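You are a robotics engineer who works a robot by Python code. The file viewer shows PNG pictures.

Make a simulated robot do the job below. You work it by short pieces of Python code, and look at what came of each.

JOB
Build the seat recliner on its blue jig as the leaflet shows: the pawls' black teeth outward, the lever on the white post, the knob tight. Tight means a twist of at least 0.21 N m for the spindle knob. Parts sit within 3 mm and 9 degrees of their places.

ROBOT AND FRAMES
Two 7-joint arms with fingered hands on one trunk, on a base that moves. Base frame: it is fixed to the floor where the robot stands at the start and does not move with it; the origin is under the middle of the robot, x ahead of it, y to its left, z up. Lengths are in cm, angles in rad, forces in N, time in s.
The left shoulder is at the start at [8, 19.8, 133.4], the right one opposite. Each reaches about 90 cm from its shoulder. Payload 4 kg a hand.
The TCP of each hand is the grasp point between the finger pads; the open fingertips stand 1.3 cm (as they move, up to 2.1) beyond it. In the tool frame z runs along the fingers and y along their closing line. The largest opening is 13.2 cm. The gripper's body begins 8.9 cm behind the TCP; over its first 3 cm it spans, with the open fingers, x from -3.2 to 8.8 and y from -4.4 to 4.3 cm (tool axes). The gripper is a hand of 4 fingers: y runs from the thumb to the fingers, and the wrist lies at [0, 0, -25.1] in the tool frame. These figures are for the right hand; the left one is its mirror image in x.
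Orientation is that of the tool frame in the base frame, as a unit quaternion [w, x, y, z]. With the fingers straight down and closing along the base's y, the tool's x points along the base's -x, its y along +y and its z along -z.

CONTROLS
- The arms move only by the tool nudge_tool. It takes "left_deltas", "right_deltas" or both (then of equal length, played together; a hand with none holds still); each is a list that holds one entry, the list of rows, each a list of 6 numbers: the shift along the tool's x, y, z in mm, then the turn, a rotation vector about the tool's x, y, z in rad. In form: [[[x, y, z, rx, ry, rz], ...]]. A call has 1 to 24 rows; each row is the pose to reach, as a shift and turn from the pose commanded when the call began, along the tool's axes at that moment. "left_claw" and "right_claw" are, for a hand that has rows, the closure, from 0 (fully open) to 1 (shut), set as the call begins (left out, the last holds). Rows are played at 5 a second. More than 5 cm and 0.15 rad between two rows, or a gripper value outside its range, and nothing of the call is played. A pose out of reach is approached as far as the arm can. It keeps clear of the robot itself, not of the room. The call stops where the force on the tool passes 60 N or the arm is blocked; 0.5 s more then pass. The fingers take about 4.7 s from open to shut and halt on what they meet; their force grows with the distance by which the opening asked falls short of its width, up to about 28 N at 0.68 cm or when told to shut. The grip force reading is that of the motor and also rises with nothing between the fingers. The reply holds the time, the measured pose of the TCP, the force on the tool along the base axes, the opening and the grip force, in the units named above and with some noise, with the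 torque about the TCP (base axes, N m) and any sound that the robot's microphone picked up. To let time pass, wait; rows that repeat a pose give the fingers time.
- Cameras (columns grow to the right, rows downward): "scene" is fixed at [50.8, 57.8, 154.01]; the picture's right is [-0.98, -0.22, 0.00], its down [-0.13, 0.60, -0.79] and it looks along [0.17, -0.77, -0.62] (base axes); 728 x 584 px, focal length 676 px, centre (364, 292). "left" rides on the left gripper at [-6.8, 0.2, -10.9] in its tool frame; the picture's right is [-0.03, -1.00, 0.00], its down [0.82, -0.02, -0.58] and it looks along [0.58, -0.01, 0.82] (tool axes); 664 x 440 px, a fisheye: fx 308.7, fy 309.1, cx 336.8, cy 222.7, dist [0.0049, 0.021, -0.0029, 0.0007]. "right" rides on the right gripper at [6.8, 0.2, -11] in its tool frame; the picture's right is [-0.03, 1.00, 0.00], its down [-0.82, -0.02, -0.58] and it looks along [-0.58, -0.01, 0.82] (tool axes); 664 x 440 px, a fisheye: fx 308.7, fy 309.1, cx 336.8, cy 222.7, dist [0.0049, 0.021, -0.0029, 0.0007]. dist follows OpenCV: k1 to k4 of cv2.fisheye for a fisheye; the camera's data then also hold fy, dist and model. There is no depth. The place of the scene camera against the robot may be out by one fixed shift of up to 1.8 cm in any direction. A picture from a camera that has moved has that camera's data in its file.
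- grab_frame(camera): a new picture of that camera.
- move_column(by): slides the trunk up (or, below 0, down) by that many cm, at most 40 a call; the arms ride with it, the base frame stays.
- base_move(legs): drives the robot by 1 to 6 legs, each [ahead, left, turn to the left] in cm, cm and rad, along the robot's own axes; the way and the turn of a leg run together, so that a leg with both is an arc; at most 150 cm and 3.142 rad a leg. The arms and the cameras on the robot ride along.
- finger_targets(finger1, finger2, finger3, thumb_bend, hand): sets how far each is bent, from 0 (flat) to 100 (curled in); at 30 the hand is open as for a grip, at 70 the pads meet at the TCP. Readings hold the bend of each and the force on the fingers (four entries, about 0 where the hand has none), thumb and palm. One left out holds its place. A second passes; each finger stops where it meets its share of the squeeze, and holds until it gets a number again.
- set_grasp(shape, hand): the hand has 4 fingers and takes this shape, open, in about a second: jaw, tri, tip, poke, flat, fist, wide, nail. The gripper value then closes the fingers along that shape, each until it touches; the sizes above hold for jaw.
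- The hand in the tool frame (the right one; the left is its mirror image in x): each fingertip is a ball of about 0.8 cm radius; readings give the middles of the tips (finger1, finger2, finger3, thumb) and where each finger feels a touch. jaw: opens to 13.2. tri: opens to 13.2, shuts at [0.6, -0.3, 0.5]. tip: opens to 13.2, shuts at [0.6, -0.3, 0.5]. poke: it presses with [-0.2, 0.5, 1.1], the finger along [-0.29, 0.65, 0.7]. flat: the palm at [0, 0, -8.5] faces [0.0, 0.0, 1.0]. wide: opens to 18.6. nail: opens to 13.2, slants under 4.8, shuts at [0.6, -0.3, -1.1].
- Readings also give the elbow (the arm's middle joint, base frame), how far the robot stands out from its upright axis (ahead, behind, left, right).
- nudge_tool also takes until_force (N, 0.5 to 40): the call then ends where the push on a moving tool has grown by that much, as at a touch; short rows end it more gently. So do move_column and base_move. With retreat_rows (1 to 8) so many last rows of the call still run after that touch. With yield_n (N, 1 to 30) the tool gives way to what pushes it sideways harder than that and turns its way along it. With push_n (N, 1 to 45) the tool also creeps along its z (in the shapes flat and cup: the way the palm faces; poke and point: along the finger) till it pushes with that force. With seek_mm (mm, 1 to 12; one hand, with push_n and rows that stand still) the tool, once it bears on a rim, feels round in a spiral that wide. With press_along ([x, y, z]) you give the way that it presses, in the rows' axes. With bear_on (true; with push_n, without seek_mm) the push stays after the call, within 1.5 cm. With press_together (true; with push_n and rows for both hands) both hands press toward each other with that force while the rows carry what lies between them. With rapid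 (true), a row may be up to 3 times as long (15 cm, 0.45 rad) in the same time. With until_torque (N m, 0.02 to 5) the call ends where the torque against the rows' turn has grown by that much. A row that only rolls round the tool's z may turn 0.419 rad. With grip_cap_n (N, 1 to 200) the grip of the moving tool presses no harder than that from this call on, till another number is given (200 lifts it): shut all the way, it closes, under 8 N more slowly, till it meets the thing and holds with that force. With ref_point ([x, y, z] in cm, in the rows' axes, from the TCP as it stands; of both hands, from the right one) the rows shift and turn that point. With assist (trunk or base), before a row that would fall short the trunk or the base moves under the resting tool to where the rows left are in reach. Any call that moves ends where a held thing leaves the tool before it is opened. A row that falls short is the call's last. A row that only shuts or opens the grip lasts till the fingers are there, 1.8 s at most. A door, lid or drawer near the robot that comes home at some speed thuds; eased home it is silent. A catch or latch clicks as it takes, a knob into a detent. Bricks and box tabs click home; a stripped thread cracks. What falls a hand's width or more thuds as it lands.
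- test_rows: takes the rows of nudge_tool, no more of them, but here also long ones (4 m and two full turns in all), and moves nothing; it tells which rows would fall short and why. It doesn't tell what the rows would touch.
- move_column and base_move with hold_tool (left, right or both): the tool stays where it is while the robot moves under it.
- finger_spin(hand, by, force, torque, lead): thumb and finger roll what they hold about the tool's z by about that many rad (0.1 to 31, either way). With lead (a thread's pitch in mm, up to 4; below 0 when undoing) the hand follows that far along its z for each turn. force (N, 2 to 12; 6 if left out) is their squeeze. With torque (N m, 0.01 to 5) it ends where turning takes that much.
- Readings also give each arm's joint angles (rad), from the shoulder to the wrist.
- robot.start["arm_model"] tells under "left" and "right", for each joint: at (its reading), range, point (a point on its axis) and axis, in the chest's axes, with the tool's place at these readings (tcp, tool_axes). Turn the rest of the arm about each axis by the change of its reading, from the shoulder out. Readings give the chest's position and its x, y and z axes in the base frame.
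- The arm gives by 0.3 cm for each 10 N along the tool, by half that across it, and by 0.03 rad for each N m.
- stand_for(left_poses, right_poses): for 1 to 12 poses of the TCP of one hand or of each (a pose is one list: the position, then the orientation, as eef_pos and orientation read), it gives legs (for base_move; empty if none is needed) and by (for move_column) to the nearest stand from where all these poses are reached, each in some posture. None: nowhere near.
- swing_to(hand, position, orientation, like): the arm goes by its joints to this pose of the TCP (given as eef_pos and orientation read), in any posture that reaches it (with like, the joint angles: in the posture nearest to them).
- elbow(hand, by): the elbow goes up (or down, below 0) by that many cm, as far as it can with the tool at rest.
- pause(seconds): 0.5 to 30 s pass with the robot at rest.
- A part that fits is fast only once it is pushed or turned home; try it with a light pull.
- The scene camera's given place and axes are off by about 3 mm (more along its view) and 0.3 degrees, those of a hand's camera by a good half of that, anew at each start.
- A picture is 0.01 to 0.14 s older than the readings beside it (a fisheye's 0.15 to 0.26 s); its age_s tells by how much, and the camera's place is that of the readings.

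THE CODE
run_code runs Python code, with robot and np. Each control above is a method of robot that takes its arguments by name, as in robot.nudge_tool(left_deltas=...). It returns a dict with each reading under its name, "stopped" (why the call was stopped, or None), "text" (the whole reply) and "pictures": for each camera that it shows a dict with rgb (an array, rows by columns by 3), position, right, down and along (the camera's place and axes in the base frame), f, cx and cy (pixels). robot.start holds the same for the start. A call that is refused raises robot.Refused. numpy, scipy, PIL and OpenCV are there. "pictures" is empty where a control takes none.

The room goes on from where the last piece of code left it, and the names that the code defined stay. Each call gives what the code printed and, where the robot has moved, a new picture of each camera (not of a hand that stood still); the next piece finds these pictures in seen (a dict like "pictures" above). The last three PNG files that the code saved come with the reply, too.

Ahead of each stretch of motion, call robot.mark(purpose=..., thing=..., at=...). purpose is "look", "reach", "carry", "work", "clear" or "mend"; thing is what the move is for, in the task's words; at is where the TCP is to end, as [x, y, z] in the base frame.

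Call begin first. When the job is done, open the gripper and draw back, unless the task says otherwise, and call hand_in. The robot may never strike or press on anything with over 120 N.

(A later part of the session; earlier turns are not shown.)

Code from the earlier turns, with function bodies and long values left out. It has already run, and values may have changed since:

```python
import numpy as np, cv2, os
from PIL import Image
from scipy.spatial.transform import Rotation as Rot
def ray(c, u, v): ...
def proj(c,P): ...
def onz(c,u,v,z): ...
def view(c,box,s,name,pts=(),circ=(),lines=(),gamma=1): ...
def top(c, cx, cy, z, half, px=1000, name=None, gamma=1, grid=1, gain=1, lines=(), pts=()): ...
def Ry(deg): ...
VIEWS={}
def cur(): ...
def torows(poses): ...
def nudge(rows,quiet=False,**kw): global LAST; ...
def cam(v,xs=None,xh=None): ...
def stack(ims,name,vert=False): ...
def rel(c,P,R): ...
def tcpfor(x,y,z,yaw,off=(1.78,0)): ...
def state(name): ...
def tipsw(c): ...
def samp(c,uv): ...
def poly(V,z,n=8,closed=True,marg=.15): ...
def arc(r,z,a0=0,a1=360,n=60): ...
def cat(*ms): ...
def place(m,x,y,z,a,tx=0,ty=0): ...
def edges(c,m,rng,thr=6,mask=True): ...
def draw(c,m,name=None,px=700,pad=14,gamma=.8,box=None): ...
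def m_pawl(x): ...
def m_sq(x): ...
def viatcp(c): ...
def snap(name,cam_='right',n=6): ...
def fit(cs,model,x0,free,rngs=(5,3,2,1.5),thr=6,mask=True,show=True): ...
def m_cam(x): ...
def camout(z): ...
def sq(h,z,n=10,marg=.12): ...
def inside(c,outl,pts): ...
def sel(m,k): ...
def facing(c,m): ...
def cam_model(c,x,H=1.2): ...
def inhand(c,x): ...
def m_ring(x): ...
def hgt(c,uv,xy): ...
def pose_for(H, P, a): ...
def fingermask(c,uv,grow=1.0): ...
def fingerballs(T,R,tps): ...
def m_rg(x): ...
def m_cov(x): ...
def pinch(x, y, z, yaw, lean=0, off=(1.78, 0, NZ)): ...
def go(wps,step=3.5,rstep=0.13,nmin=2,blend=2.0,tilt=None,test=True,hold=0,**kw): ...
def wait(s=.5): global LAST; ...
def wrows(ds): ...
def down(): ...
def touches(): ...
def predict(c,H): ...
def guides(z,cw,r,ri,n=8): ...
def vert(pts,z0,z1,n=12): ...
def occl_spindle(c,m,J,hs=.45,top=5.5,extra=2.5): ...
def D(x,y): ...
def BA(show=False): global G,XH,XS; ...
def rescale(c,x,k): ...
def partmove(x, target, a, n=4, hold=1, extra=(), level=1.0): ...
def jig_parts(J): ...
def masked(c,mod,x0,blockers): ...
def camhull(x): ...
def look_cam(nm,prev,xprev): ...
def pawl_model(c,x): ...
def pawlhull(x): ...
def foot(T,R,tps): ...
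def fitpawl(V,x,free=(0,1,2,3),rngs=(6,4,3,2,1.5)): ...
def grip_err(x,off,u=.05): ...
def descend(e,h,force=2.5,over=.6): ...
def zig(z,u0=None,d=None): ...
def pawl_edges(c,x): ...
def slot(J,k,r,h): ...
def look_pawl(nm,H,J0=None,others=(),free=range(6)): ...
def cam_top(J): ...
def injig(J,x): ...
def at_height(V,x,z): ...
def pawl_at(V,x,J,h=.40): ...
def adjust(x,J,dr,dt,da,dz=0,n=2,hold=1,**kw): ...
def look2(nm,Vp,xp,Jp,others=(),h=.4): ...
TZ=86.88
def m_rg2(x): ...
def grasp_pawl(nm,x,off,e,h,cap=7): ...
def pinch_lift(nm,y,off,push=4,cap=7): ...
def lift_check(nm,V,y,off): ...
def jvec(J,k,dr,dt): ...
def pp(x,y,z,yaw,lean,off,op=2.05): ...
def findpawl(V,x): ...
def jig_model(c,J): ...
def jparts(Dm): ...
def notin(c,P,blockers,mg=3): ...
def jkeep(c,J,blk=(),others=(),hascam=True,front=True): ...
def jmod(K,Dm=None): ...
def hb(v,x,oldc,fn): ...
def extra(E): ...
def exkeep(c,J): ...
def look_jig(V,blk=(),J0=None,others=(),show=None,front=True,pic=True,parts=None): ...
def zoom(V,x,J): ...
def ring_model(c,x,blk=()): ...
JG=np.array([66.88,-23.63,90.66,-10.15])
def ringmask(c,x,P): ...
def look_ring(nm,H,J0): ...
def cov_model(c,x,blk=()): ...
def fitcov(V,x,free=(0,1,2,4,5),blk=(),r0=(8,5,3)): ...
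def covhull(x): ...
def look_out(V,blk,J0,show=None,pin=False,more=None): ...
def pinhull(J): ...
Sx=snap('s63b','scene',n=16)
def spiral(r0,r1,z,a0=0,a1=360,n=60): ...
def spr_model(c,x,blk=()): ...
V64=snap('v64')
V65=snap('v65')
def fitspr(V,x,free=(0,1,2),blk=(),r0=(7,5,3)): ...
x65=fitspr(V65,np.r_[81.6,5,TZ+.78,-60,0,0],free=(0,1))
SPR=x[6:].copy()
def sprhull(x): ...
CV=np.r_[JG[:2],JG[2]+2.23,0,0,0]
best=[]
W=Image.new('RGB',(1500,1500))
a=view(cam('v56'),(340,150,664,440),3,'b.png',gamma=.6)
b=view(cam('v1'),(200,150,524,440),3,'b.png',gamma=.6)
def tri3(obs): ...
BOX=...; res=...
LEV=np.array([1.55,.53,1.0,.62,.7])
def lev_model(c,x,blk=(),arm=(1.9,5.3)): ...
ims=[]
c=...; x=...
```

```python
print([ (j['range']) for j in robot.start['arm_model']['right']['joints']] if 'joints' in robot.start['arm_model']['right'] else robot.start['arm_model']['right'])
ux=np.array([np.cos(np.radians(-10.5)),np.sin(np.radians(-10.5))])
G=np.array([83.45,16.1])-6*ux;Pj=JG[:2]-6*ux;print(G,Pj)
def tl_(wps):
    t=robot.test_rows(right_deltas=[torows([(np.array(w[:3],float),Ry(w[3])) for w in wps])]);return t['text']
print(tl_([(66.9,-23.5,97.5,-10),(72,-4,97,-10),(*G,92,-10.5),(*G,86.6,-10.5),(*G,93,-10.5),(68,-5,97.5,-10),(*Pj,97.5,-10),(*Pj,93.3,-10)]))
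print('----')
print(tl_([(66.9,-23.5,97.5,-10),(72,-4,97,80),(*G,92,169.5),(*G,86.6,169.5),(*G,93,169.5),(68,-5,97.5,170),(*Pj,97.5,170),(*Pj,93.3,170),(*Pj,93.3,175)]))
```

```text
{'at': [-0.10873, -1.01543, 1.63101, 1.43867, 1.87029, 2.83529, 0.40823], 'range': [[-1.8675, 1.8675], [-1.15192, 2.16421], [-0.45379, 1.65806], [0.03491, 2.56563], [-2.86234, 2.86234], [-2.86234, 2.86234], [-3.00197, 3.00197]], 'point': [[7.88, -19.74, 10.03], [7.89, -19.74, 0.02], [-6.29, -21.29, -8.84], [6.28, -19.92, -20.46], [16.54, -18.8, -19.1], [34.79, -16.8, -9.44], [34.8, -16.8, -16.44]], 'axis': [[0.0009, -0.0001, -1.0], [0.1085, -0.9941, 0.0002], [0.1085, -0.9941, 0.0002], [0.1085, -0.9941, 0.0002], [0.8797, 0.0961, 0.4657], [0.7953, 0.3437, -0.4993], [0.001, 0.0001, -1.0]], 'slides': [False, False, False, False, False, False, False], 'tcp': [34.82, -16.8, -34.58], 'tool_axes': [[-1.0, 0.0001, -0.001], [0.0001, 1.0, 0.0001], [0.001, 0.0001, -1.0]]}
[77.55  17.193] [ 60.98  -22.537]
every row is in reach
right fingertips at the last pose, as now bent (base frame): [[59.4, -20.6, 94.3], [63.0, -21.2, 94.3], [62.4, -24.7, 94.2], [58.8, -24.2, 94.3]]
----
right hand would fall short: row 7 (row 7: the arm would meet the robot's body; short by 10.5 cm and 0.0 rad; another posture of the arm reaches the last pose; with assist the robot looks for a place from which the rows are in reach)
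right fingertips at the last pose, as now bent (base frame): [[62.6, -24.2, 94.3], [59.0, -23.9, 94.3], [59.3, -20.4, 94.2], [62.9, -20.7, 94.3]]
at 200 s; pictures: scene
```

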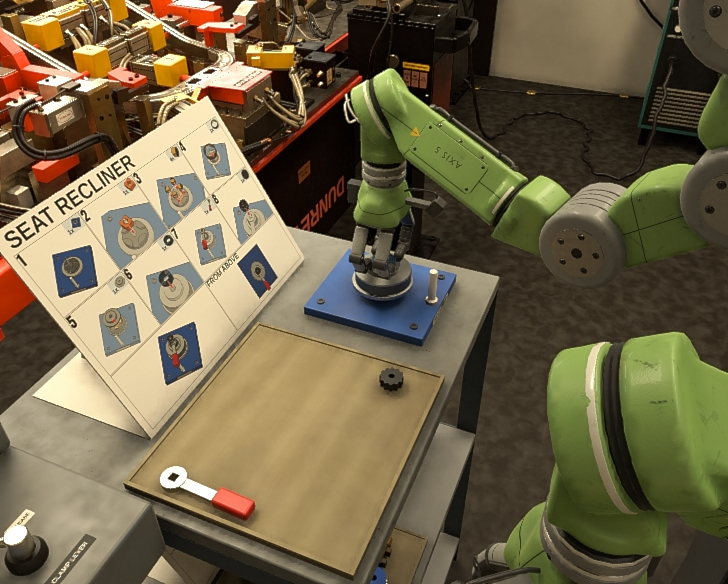

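```python
robot.mark(purpose='clear',thing='spiral spring',at=[66.9,-23.45,97.3])
r=nudge(wrows([(0,0,0),(0,0,0),(0,0,.05),(0,0,.3),(0,0,1.0),(0,0,2.2),(0,0,3.5),(0,0,4.4),(0,0,4.8),(0,0,4.8)]),right_claw=.755)
V72=snap('v72')
SPR=np.array([1.745,1.995,.77,1.035,.76])
x72=fitspr(V72,np.r_[JG[:2]+[.05,.05],JG[2]+3.05,-60,0,0],free=(0,1,2),r0=(3,2))
J72=look_out(V72,[covhull(CV),sprhull(x72)],JG,spr_model(V72,x72)(x72),pin=True)
print(x72[:3]-J72[:3])
S=snap('s72','scene')
view(S,(335,215,445,315),9,'c.png',gamma=.6)
```

```text
t 202.6 stop: None | pos [66.74, -23.49, 97.16] yaw -10.0 z [-0.004  0.    -1.   ] F [0.4, -0.4, 0.0] M [-0.02, 0.0, 0.02] w 3.15 g 0.1
   tips [[1.76, 2.4, -1.11], [-1.82, 2.43, -1.12], [-1.76, -2.43, -1.16], [1.82, -2.34, -1.12]] ff [0.0, 0.0, 0.0, 0.0, 0.0, 0.0] q [0.937, -0.309, 1.117, 1.185, 2.032, 2.653, 0.188]
   >> right joints allow a turn about the tool's z of: [2.967, -3.491]
fit [ 66.99  -23.632  93.66  -60.      0.      0.   ] n 118 med 0.22
fit [ 66.907 -23.653  90.842 -10.15    0.      0.   ] n 178 med 0.37
[0.082 0.021 2.818]
at 203 s; pictures: scene, right, a.png, c.png
```

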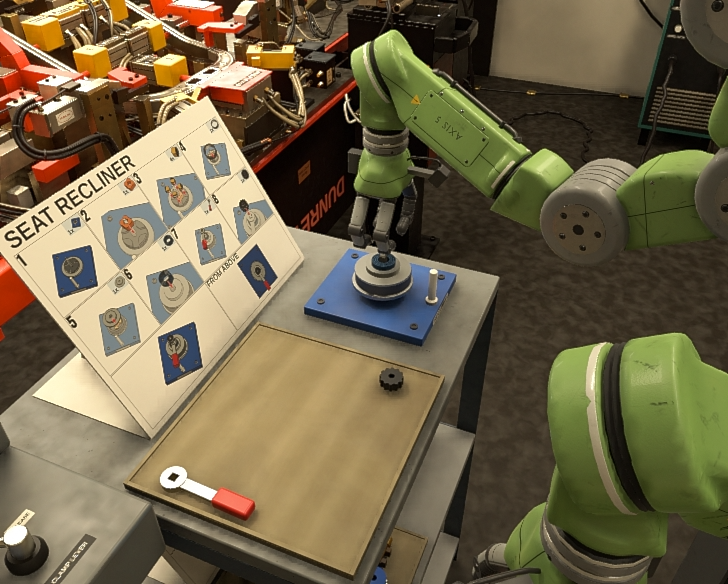

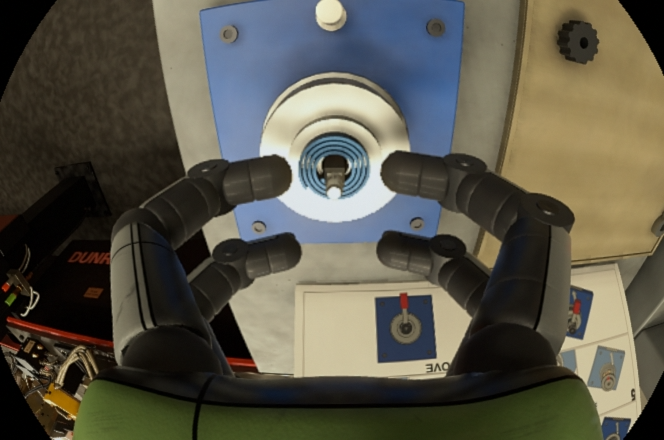

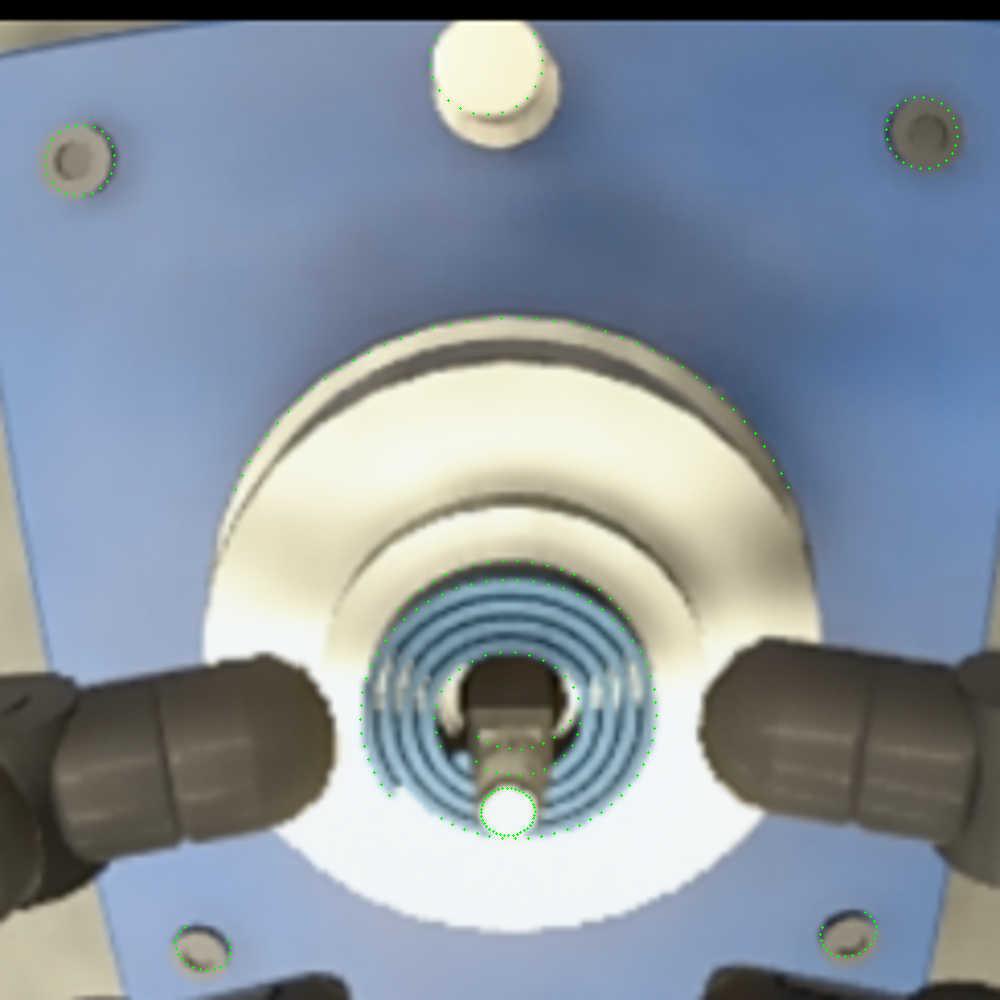

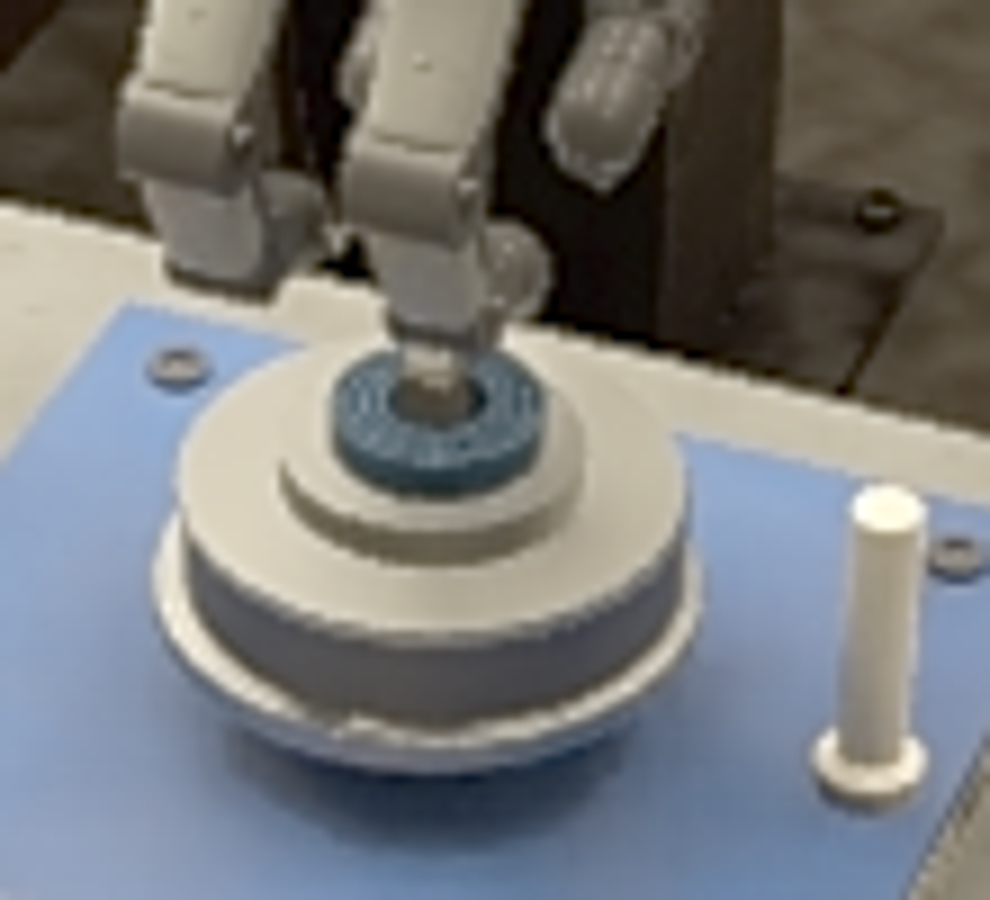

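```python
G=np.array([83.45,16.1])-6.2*ux
robot.mark(purpose='reach',thing='lever',at=[float(G[0]),float(G[1]),86.65])
r=go([(68,-19,98.2,-10),(76.4,15.5,92.5,-10.5),(G[0]-.1,G[1],88.5,-10.5)],hold=2,blend=2.5)
V73=snap('v73')
LEV=np.array([1.53,.533,.91,.68,.72])
x=np.r_[83.45,16.1,TZ+.91,-10.5,0,0,LEV]
x=fit([V73],lev_model(V73,x),x,[0,1,3],rngs=(6,4,3),show=False)
mod=lev_model(V73,x);m2=lambda y:mod(np.r_[y[:2],TZ+y[8],y[3:]])
x73=fit([V73],m2,x,[0,1,3,6,7,8,9],rngs=(2,1.5,1.5),thr=3);draw(V73,m2(x73),'a.png',px=900,pad=25,gamma=.6)
top(V73,79.5,18,TZ+.8,8,1000,'b.png',lines=foot(*cur(),V73['tips']),gamma=.7)
```

```text
t 206.7 stop: None | pos [77.41, 17.15, 88.35] yaw -10.4 z [ 0.002  0.002 -1.   ] F [0.1, -1.2, 0.0] M [0.01, -0.01, 0.03] w 3.15 g 0.0
   tips [[1.76, 2.4, -1.11], [-1.82, 2.43, -1.12], [-1.76, -2.43, -1.16], [1.82, -2.34, -1.12]] ff [0.0, 0.1, 0.1, 0.0, 0.0, 0.1] q [0.012, 0.44, 0.25, 1.045, 2.398, 2.15, 1.485]
   >> left_mean force: [0.07, 0.16, 0.08]
   >> right_mean force: [0.19, 0.05, -0.2]
   >> right joints allow a turn about the tool's z of: [1.396, -4.712]
fit [ 83.23   16.012  87.79  -12.05    0.      0.      1.523   0.513   0.89    0.645   0.72 ] n 161 med 0.14
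at 207 s; pictures: scene, right, a.png, b.png
```

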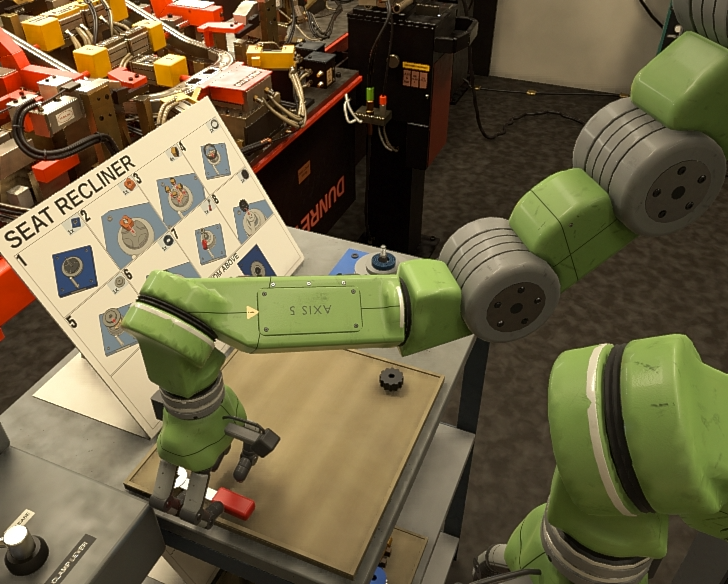

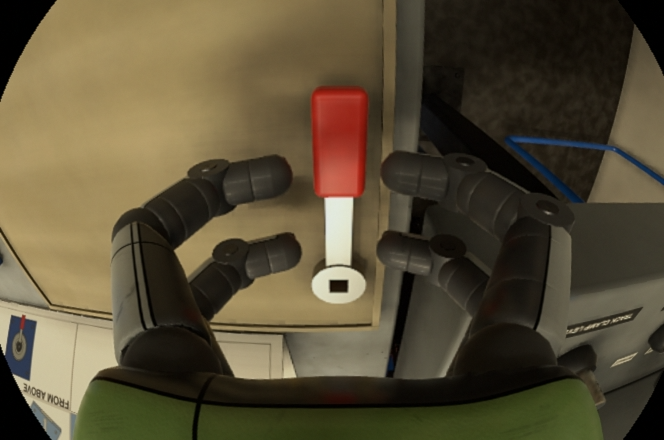

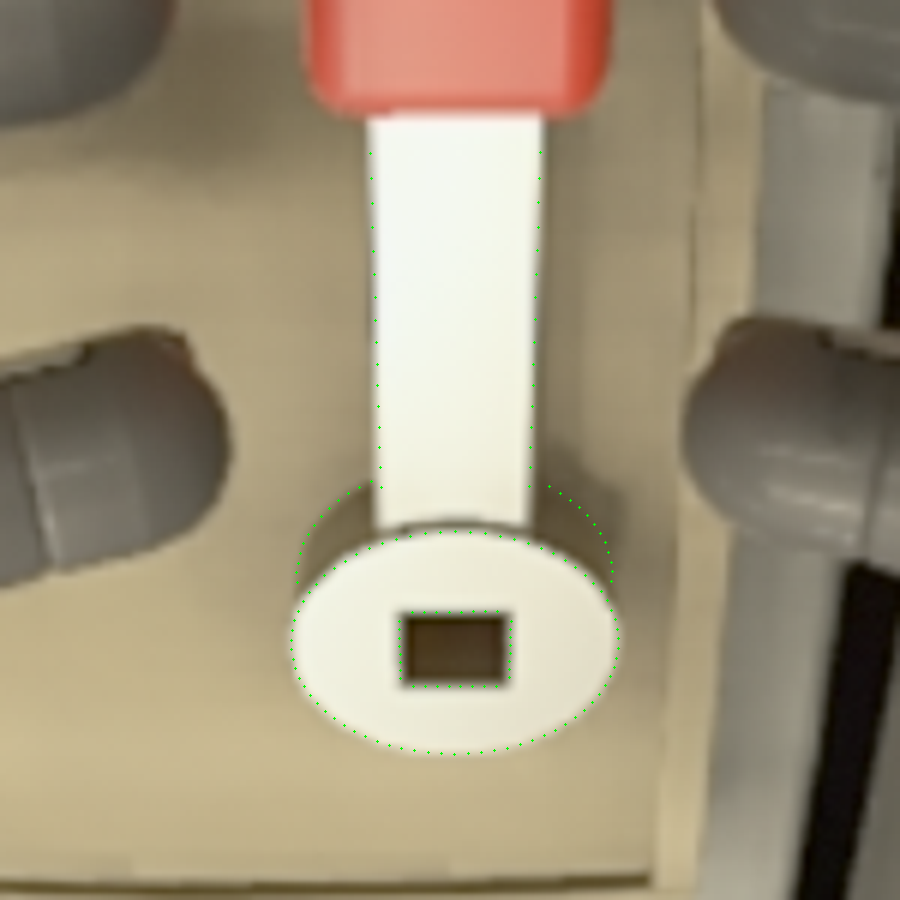

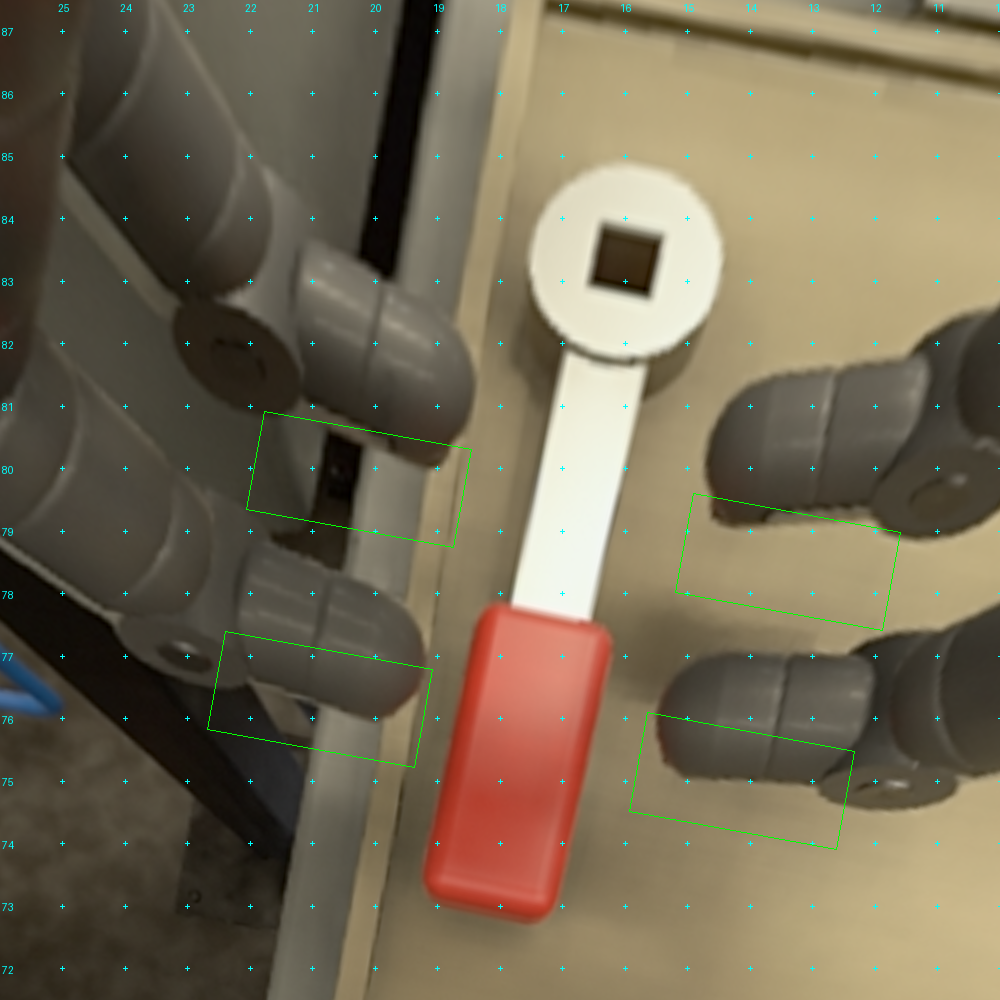

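```python
LEV=np.array([1.523,.52,.89,.645,.72]);x73=np.r_[x73[:2],TZ+.89,x73[3:6]]
u2=np.array([np.cos(np.radians(x73[3])),np.sin(np.radians(x73[3]))])
e=x73[:2]-6.0*u2-V73['tcp'][:2];da=np.radians(x73[3]+10.4);print(e,da)
zs=[.3,.7,1.05,1.3,1.45,1.58,1.7,1.82,1.95,2.1,2.25]
r=nudge(wrows([(e[0]*min(1,(i+1)/2),e[1]*min(1,(i+1)/2),-z,0,0,da*min(1,(i+1)/2)) for i,z in enumerate(zs)]),until_force=2.5,right_claw=.785)
V74=snap('v74')
def fitlev(V,x,free=(0,1,2,3),blk=(),r0=(5,3,2),arm=(1.9,5.3)):
    x=fit([V],lev_model(V,x,blk,arm),x,[0,1,3],rngs=r0,show=False);return fit([V],lev_model(V,x,blk,arm),x,free,rngs=(2,1.5,1.5),thr=4)
x74=fitlev(V74,x73);print(inhand(V74,x74)[0])
draw(V74,lev_model(V74,x74)(x74),'a.png',px=900,pad=65,gamma=.6)
```

```text
[-0.048  0.114] -0.02879826455591027
t 209.0 stop: stopped in row 9 (right hand): the force on the tool changed by as much as was asked; the commanded pose now lies on the row's line, as far along as the tool got | pos [77.41, 17.47, 86.95] yaw -12.2 z [-0.002  0.004 -1.   ] F [0.0, -0.7, 1.0] M [0.02, 0.0, -0.02] w 2.82 g 0.1
   tips [[1.79, 2.2, -1.12], [-1.77, 2.17, -1.16], [-1.85, -2.22, -1.06], [1.86, -2.19, -1.09]] ff [1.0, 0.4, 0.1, 0.1, 0.1, 0.0] q [0.005, 0.461, 0.208, 1.021, 2.44, 2.079, 1.562]
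   >> right_touch: [[1.83, 1.72, -0.3], [-1.52, 1.94, -0.25], -, -]
   >> right joints allow a turn about the tool's z of: [1.396, -4.712]
   >> stopped in row 9 (right hand): the force on the tool changed by as much as was asked; the commanded pose now lies on the row's line, as far along as the tool got
fit [ 83.272  16.041  87.944 -12.117   0.      0.   ] n 161 med 0.12
[-6.029 -0.157 -1.009]
at 209 s; pictures: scene, right, a.png
```

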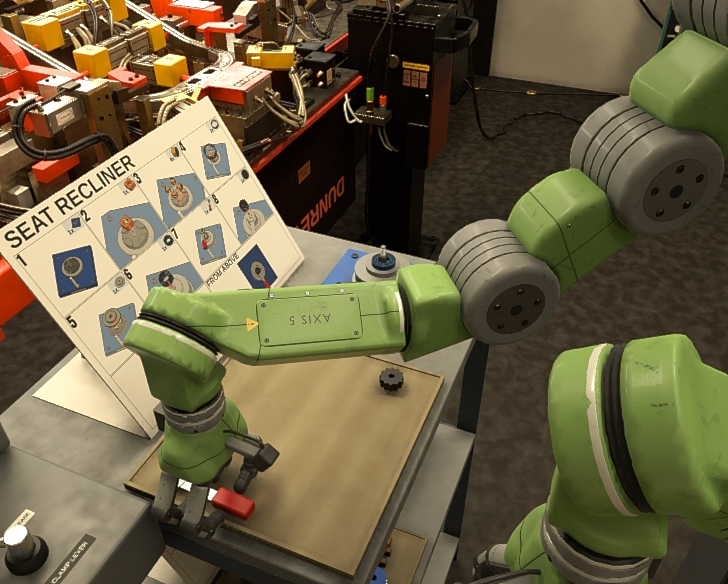

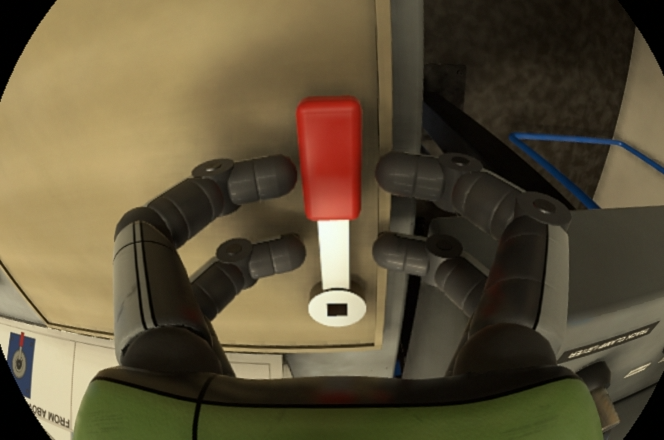

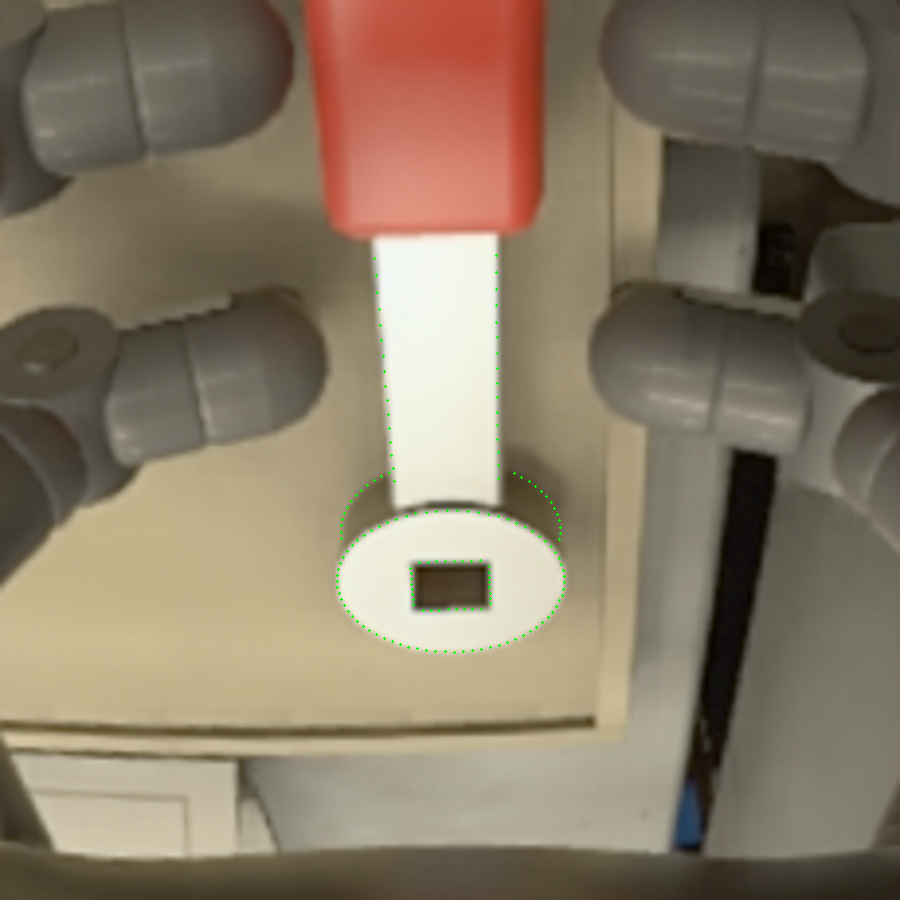

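```python
r=nudge([[0,-.8,0,0,0,0],[0,-1.5,0,0,0,0],[0,-1.5,0,0,0,0]],right_claw=.825,grip_cap_n=16,push_n=3)
r=nudge([[0]*6]*4,right_claw=1.0,grip_cap_n=16,push_n=3)
V75=snap('v75')
x75=fitlev(V75,x74,arm=(1.9,5.6));print(inhand(V75,x75)[0])
draw(V75,lev_model(V75,x75)(x75),'a.png',px=900,pad=65,gamma=.6)
```

```text
t 210.9 stop: None | pos [77.5, 17.3, 86.86] yaw -12.2 z [ 0.     0.004 -1.   ] F [-1.5, 0.0, 2.1] M [0.07, -0.01, 0.0] w 2.2 g 0.5
   tips [[1.81, 1.73, -1.18], [-1.74, 1.76, -1.21], [-1.85, -1.91, -1.08], [1.77, -1.89, -1.15]] ff [1.9, 1.3, 0.1, 0.0, 0.2, 0.0] q [0.009, 0.459, 0.206, 1.021, 2.442, 2.073, 1.562]
   >> right_touch: [[1.85, 1.63, -0.58], [-1.77, 1.88, -0.49], -, -]
   >> right joints allow a turn about the tool's z of: [1.396, -4.712]
t 212.5 stop: None | pos [77.32, 17.23, 86.82] yaw -12.2 z [-0.002  0.002 -1.   ] F [0.4, -1.0, 2.9] M [0.0, 0.01, 0.05] w 1.73 g 16.4
   tips [[1.74, 1.61, -1.28], [-1.81, 1.3, -1.29], [-1.81, -1.28, -1.43], [1.92, -1.63, -1.2]] ff [14.5, 7.7, 8.2, 0.0, 12.8, 0.1] q [0.009, 0.463, 0.202, 1.018, 2.443, 2.072, 1.564]
   >> left_mean force: [0.0, 0.37, -0.14]
   >> right_mean force: [-0.08, -0.23, 3.33]
   >> right_touch: [[1.81, 1.14, -0.92], [-1.87, 0.68, -0.78], [-1.83, -0.64, -0.69], [1.95, -1.13, -1.03]]
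   >> right joints allow a turn about the tool's z of: [1.396, -4.712]
fit [ 83.222  15.998  87.971 -11.975   0.      0.   ] n 144 med 0.12
[-6.027  0.043 -1.164]
at 213 s; pictures: scene, right, a.png
```

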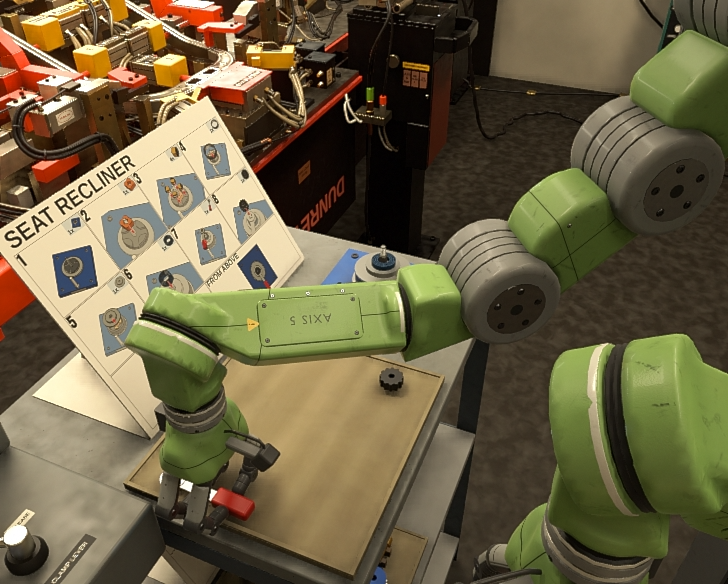

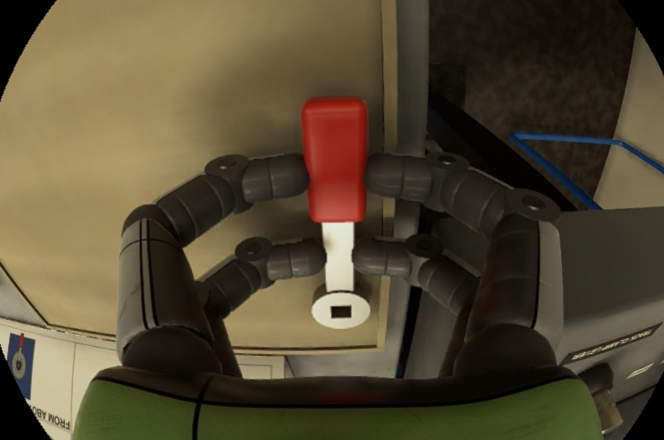

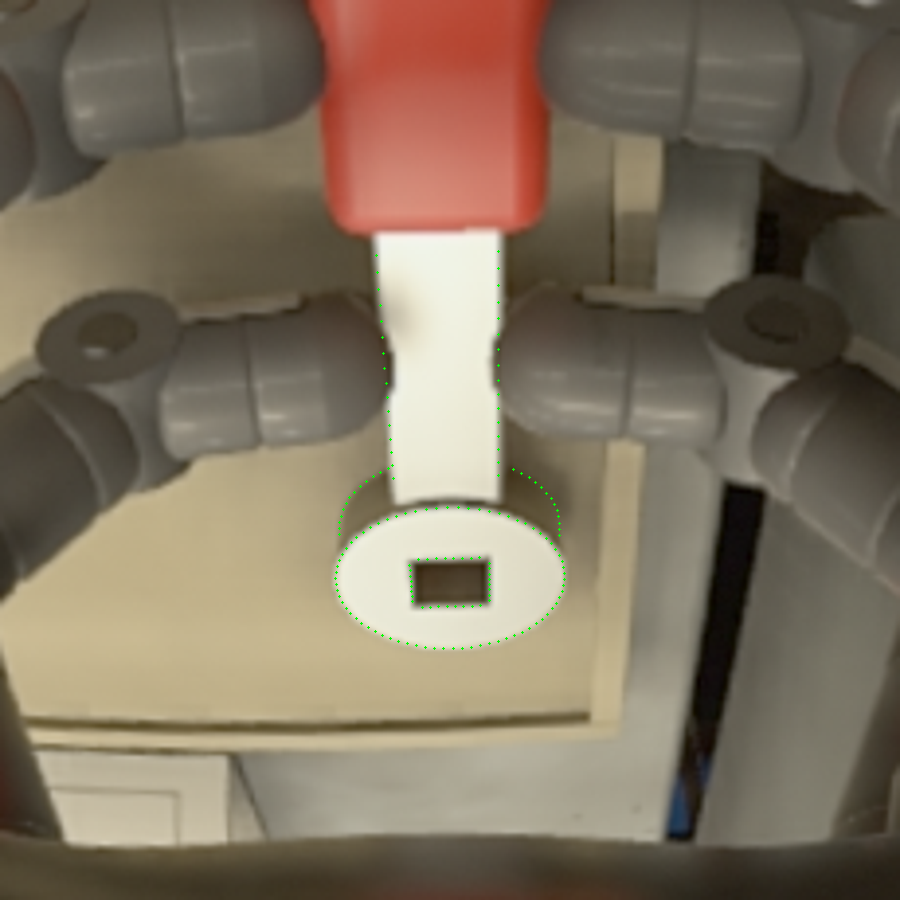

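```python
H=inhand(V75,x75)
robot.mark(purpose='carry',thing='lever',at=[61.0,-22.5,93.5])
r=nudge(wrows([(0,0,.3),(0,0,.9),(-.1,-.1,1.6),(-.3,-.3,2.3)]))
V76=snap('v76')
x76=fitlev(V76,predict(V76,H),free=(0,1,2,3));print(inhand(V76,x76)[0])
x76b=fitlev(V76,x76,free=(0,1,2,3,4,5));x75b=fitlev(V75,x75,free=(0,1,2,3,4,5))
stack([view(V75,(270,85,410,345),4,'a.png',gamma=.7),view(V76,(270,85,410,345),4,'a.png',gamma=.7)],'a.png')
```

```text
t 213.9 stop: None | pos [77.07, 17.06, 88.94] yaw -12.2 z [ 0.     0.002 -1.   ] F [0.2, -0.1, -1.3] M [0.01, -0.01, 0.01] w 1.73 g 16.3
   tips [[1.74, 1.66, -1.23], [-1.81, 1.3, -1.29], [-1.81, -1.28, -1.43], [1.92, -1.63, -1.2]] ff [11.9, 7.4, 7.6, 0.1, 11.8, 0.0] q [0.009, 0.415, 0.271, 1.072, 2.374, 2.189, 1.494]
   >> right_touch: [[1.75, 1.1, -0.99], [-1.89, 0.78, -0.71], [-1.79, -0.69, -0.67], [2.07, -1.1, -1.0]]
   >> right joints allow a turn about the tool's z of: [1.396, -4.538]
fit [ 82.964  15.825  90.106 -12.021  -0.012  -0.114] n 146 med 0.15
[-6.022  0.038 -1.167]
fit [ 82.991  15.819  90.084 -12.055  -0.344  -0.476] n 146 med 0.11
fit [ 83.236  15.995  87.959 -12.     -0.198  -0.174] n 142 med 0.12
at 214 s; pictures: scene, right, a.png
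```

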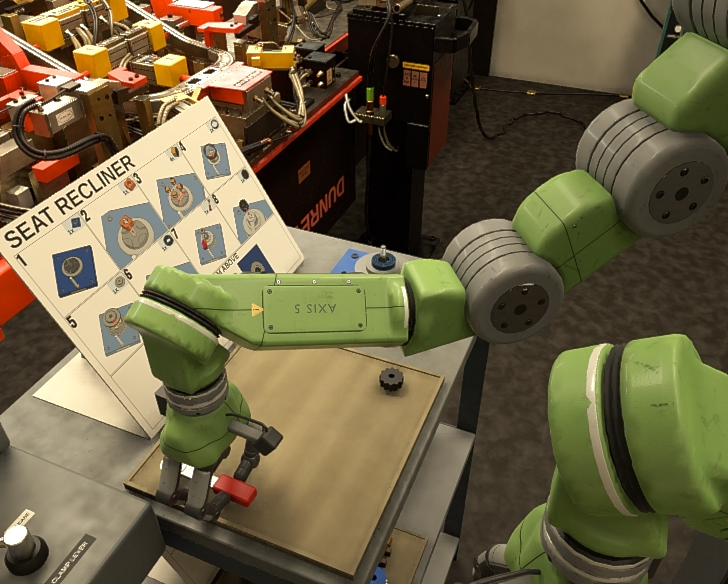

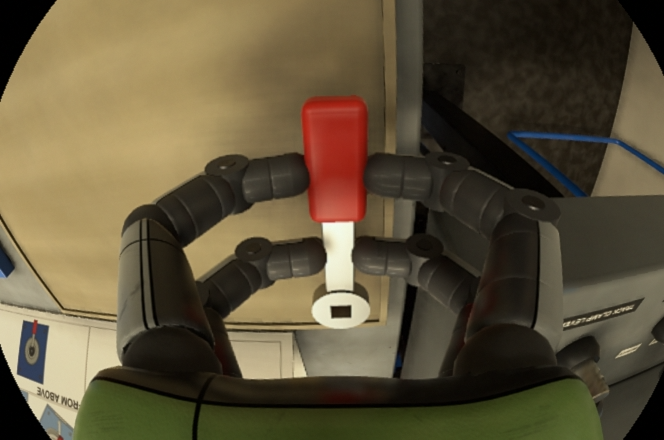

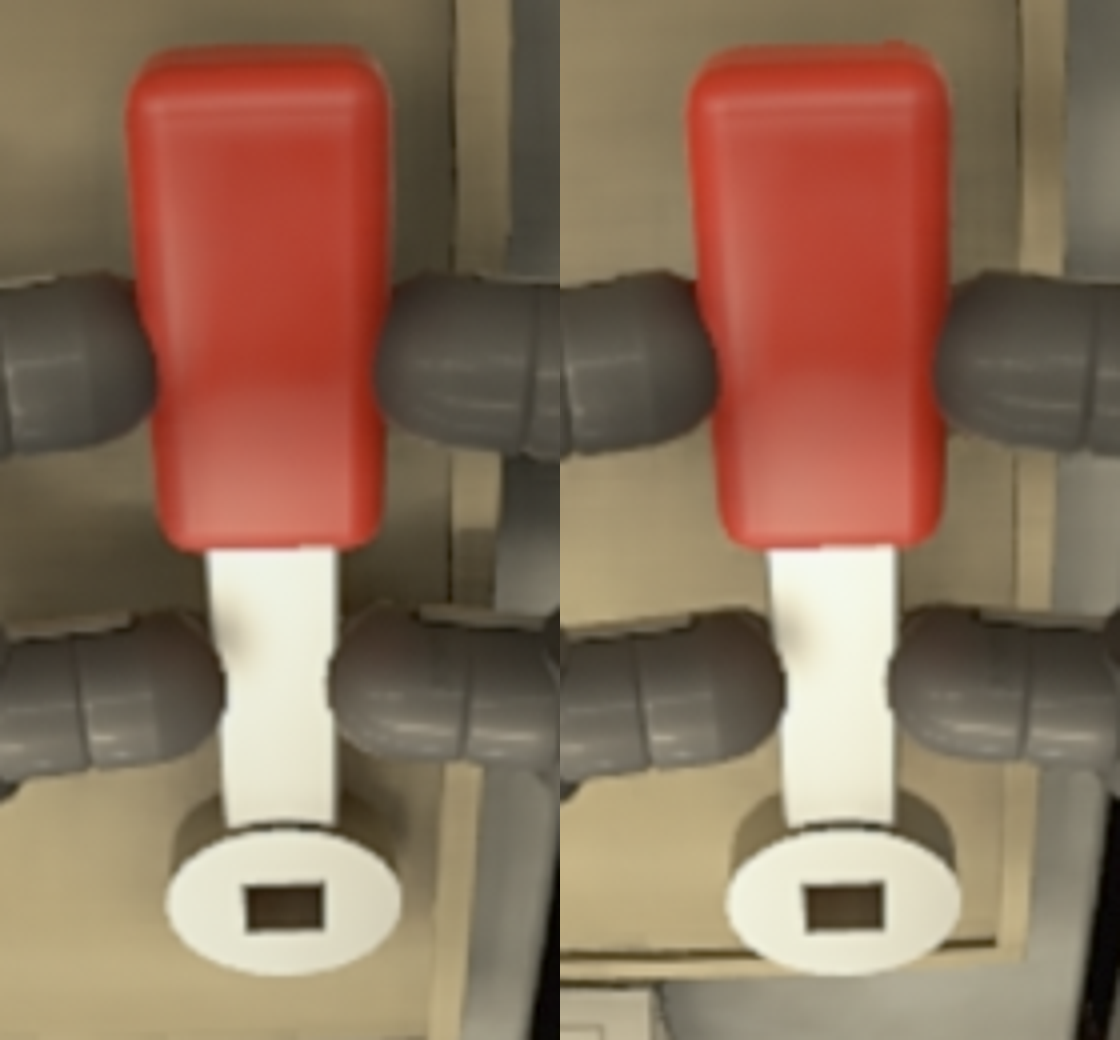

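```python
H=inhand(V76,np.r_[x76[:4],0,-.1])
w,tl=pose_for(H,[66.9,-23.6,97.55],-10.15);print(w,tl)
r=go([(75,13,94.5,-11.5),(67,-9,97.9,w[3]),(w[0]+.3,w[1]+1,97.7,w[3]),w],tilt=tl,hold=2,blend=2)
V77=snap('v77',n=10)
x77=fitlev(V77,predict(V77,H),r0=(2,2));print(inhand(V77,x77)[0])
def levhull(x):
    return [place(cat(arc(1.55,0),arc(1.55,-.9)),*x[:6])[0],place(cat(*[poly([(0,.7),(-6,.7),(-6,-.7),(0,-.7)],z,marg=0) for z in(-.15,-.9)]),*x[:6])[0],place(cat(*[poly([(-5.9,1.05),(-10.9,1.05),(-10.9,-1.05),(-5.9,-1.05)],z,marg=0) for z in(.5,-.9)]),*x[:6])[0]]
J77=look_out(V77,[covhull(CV)]+levhull(x77),JG,lev_model(V77,x77)(x77),pin=False)
print(x77[:3]-J77[:3])
S=snap('s77','scene')
view(S,(335,205,465,315),8,'c.png',gamma=.6)
```

```text
[60.96666571107351, -22.557845021163743, 96.39407853821048, -10.303258030288148] [0.002 0.002 0.   ]
t 218.5 stop: None | pos [61.37, -22.66, 96.27] yaw -10.2 z [-0.006 -0.001 -1.   ] F [0.3, -0.7, -0.7] M [0.01, 0.0, -0.01] w 1.73 g 16.1
   tips [[1.74, 1.66, -1.23], [-1.81, 1.3, -1.29], [-1.81, -1.28, -1.43], [1.92, -1.63, -1.2]] ff [12.0, 7.1, 7.5, 0.0, 11.4, 0.0] q [0.983, -0.527, 1.154, 1.377, 2.005, 2.681, 0.122]
   >> left_mean force: [-0.06, -0.11, 0.08]
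   >> right_mean force: [0.08, -0.02, -0.96]
   >> right_touch: [[1.83, 1.14, -0.97], [-1.89, 0.69, -0.71], [-1.77, -0.81, -0.68], [1.96, -1.09, -1.04]]
   >> right joints allow a turn about the tool's z of: [2.967, -3.316]
fit [ 67.311 -23.704  97.382 -10.303  -0.194   0.261] n 146 med 0.16
[-6.025  0.022 -1.147]
fit [ 67.023 -23.736  90.436 -10.15    0.      0.   ] n 50 med 0.33
[0.287 0.032 6.947]
at 218 s; pictures: scene, right, a.png, c.png
```

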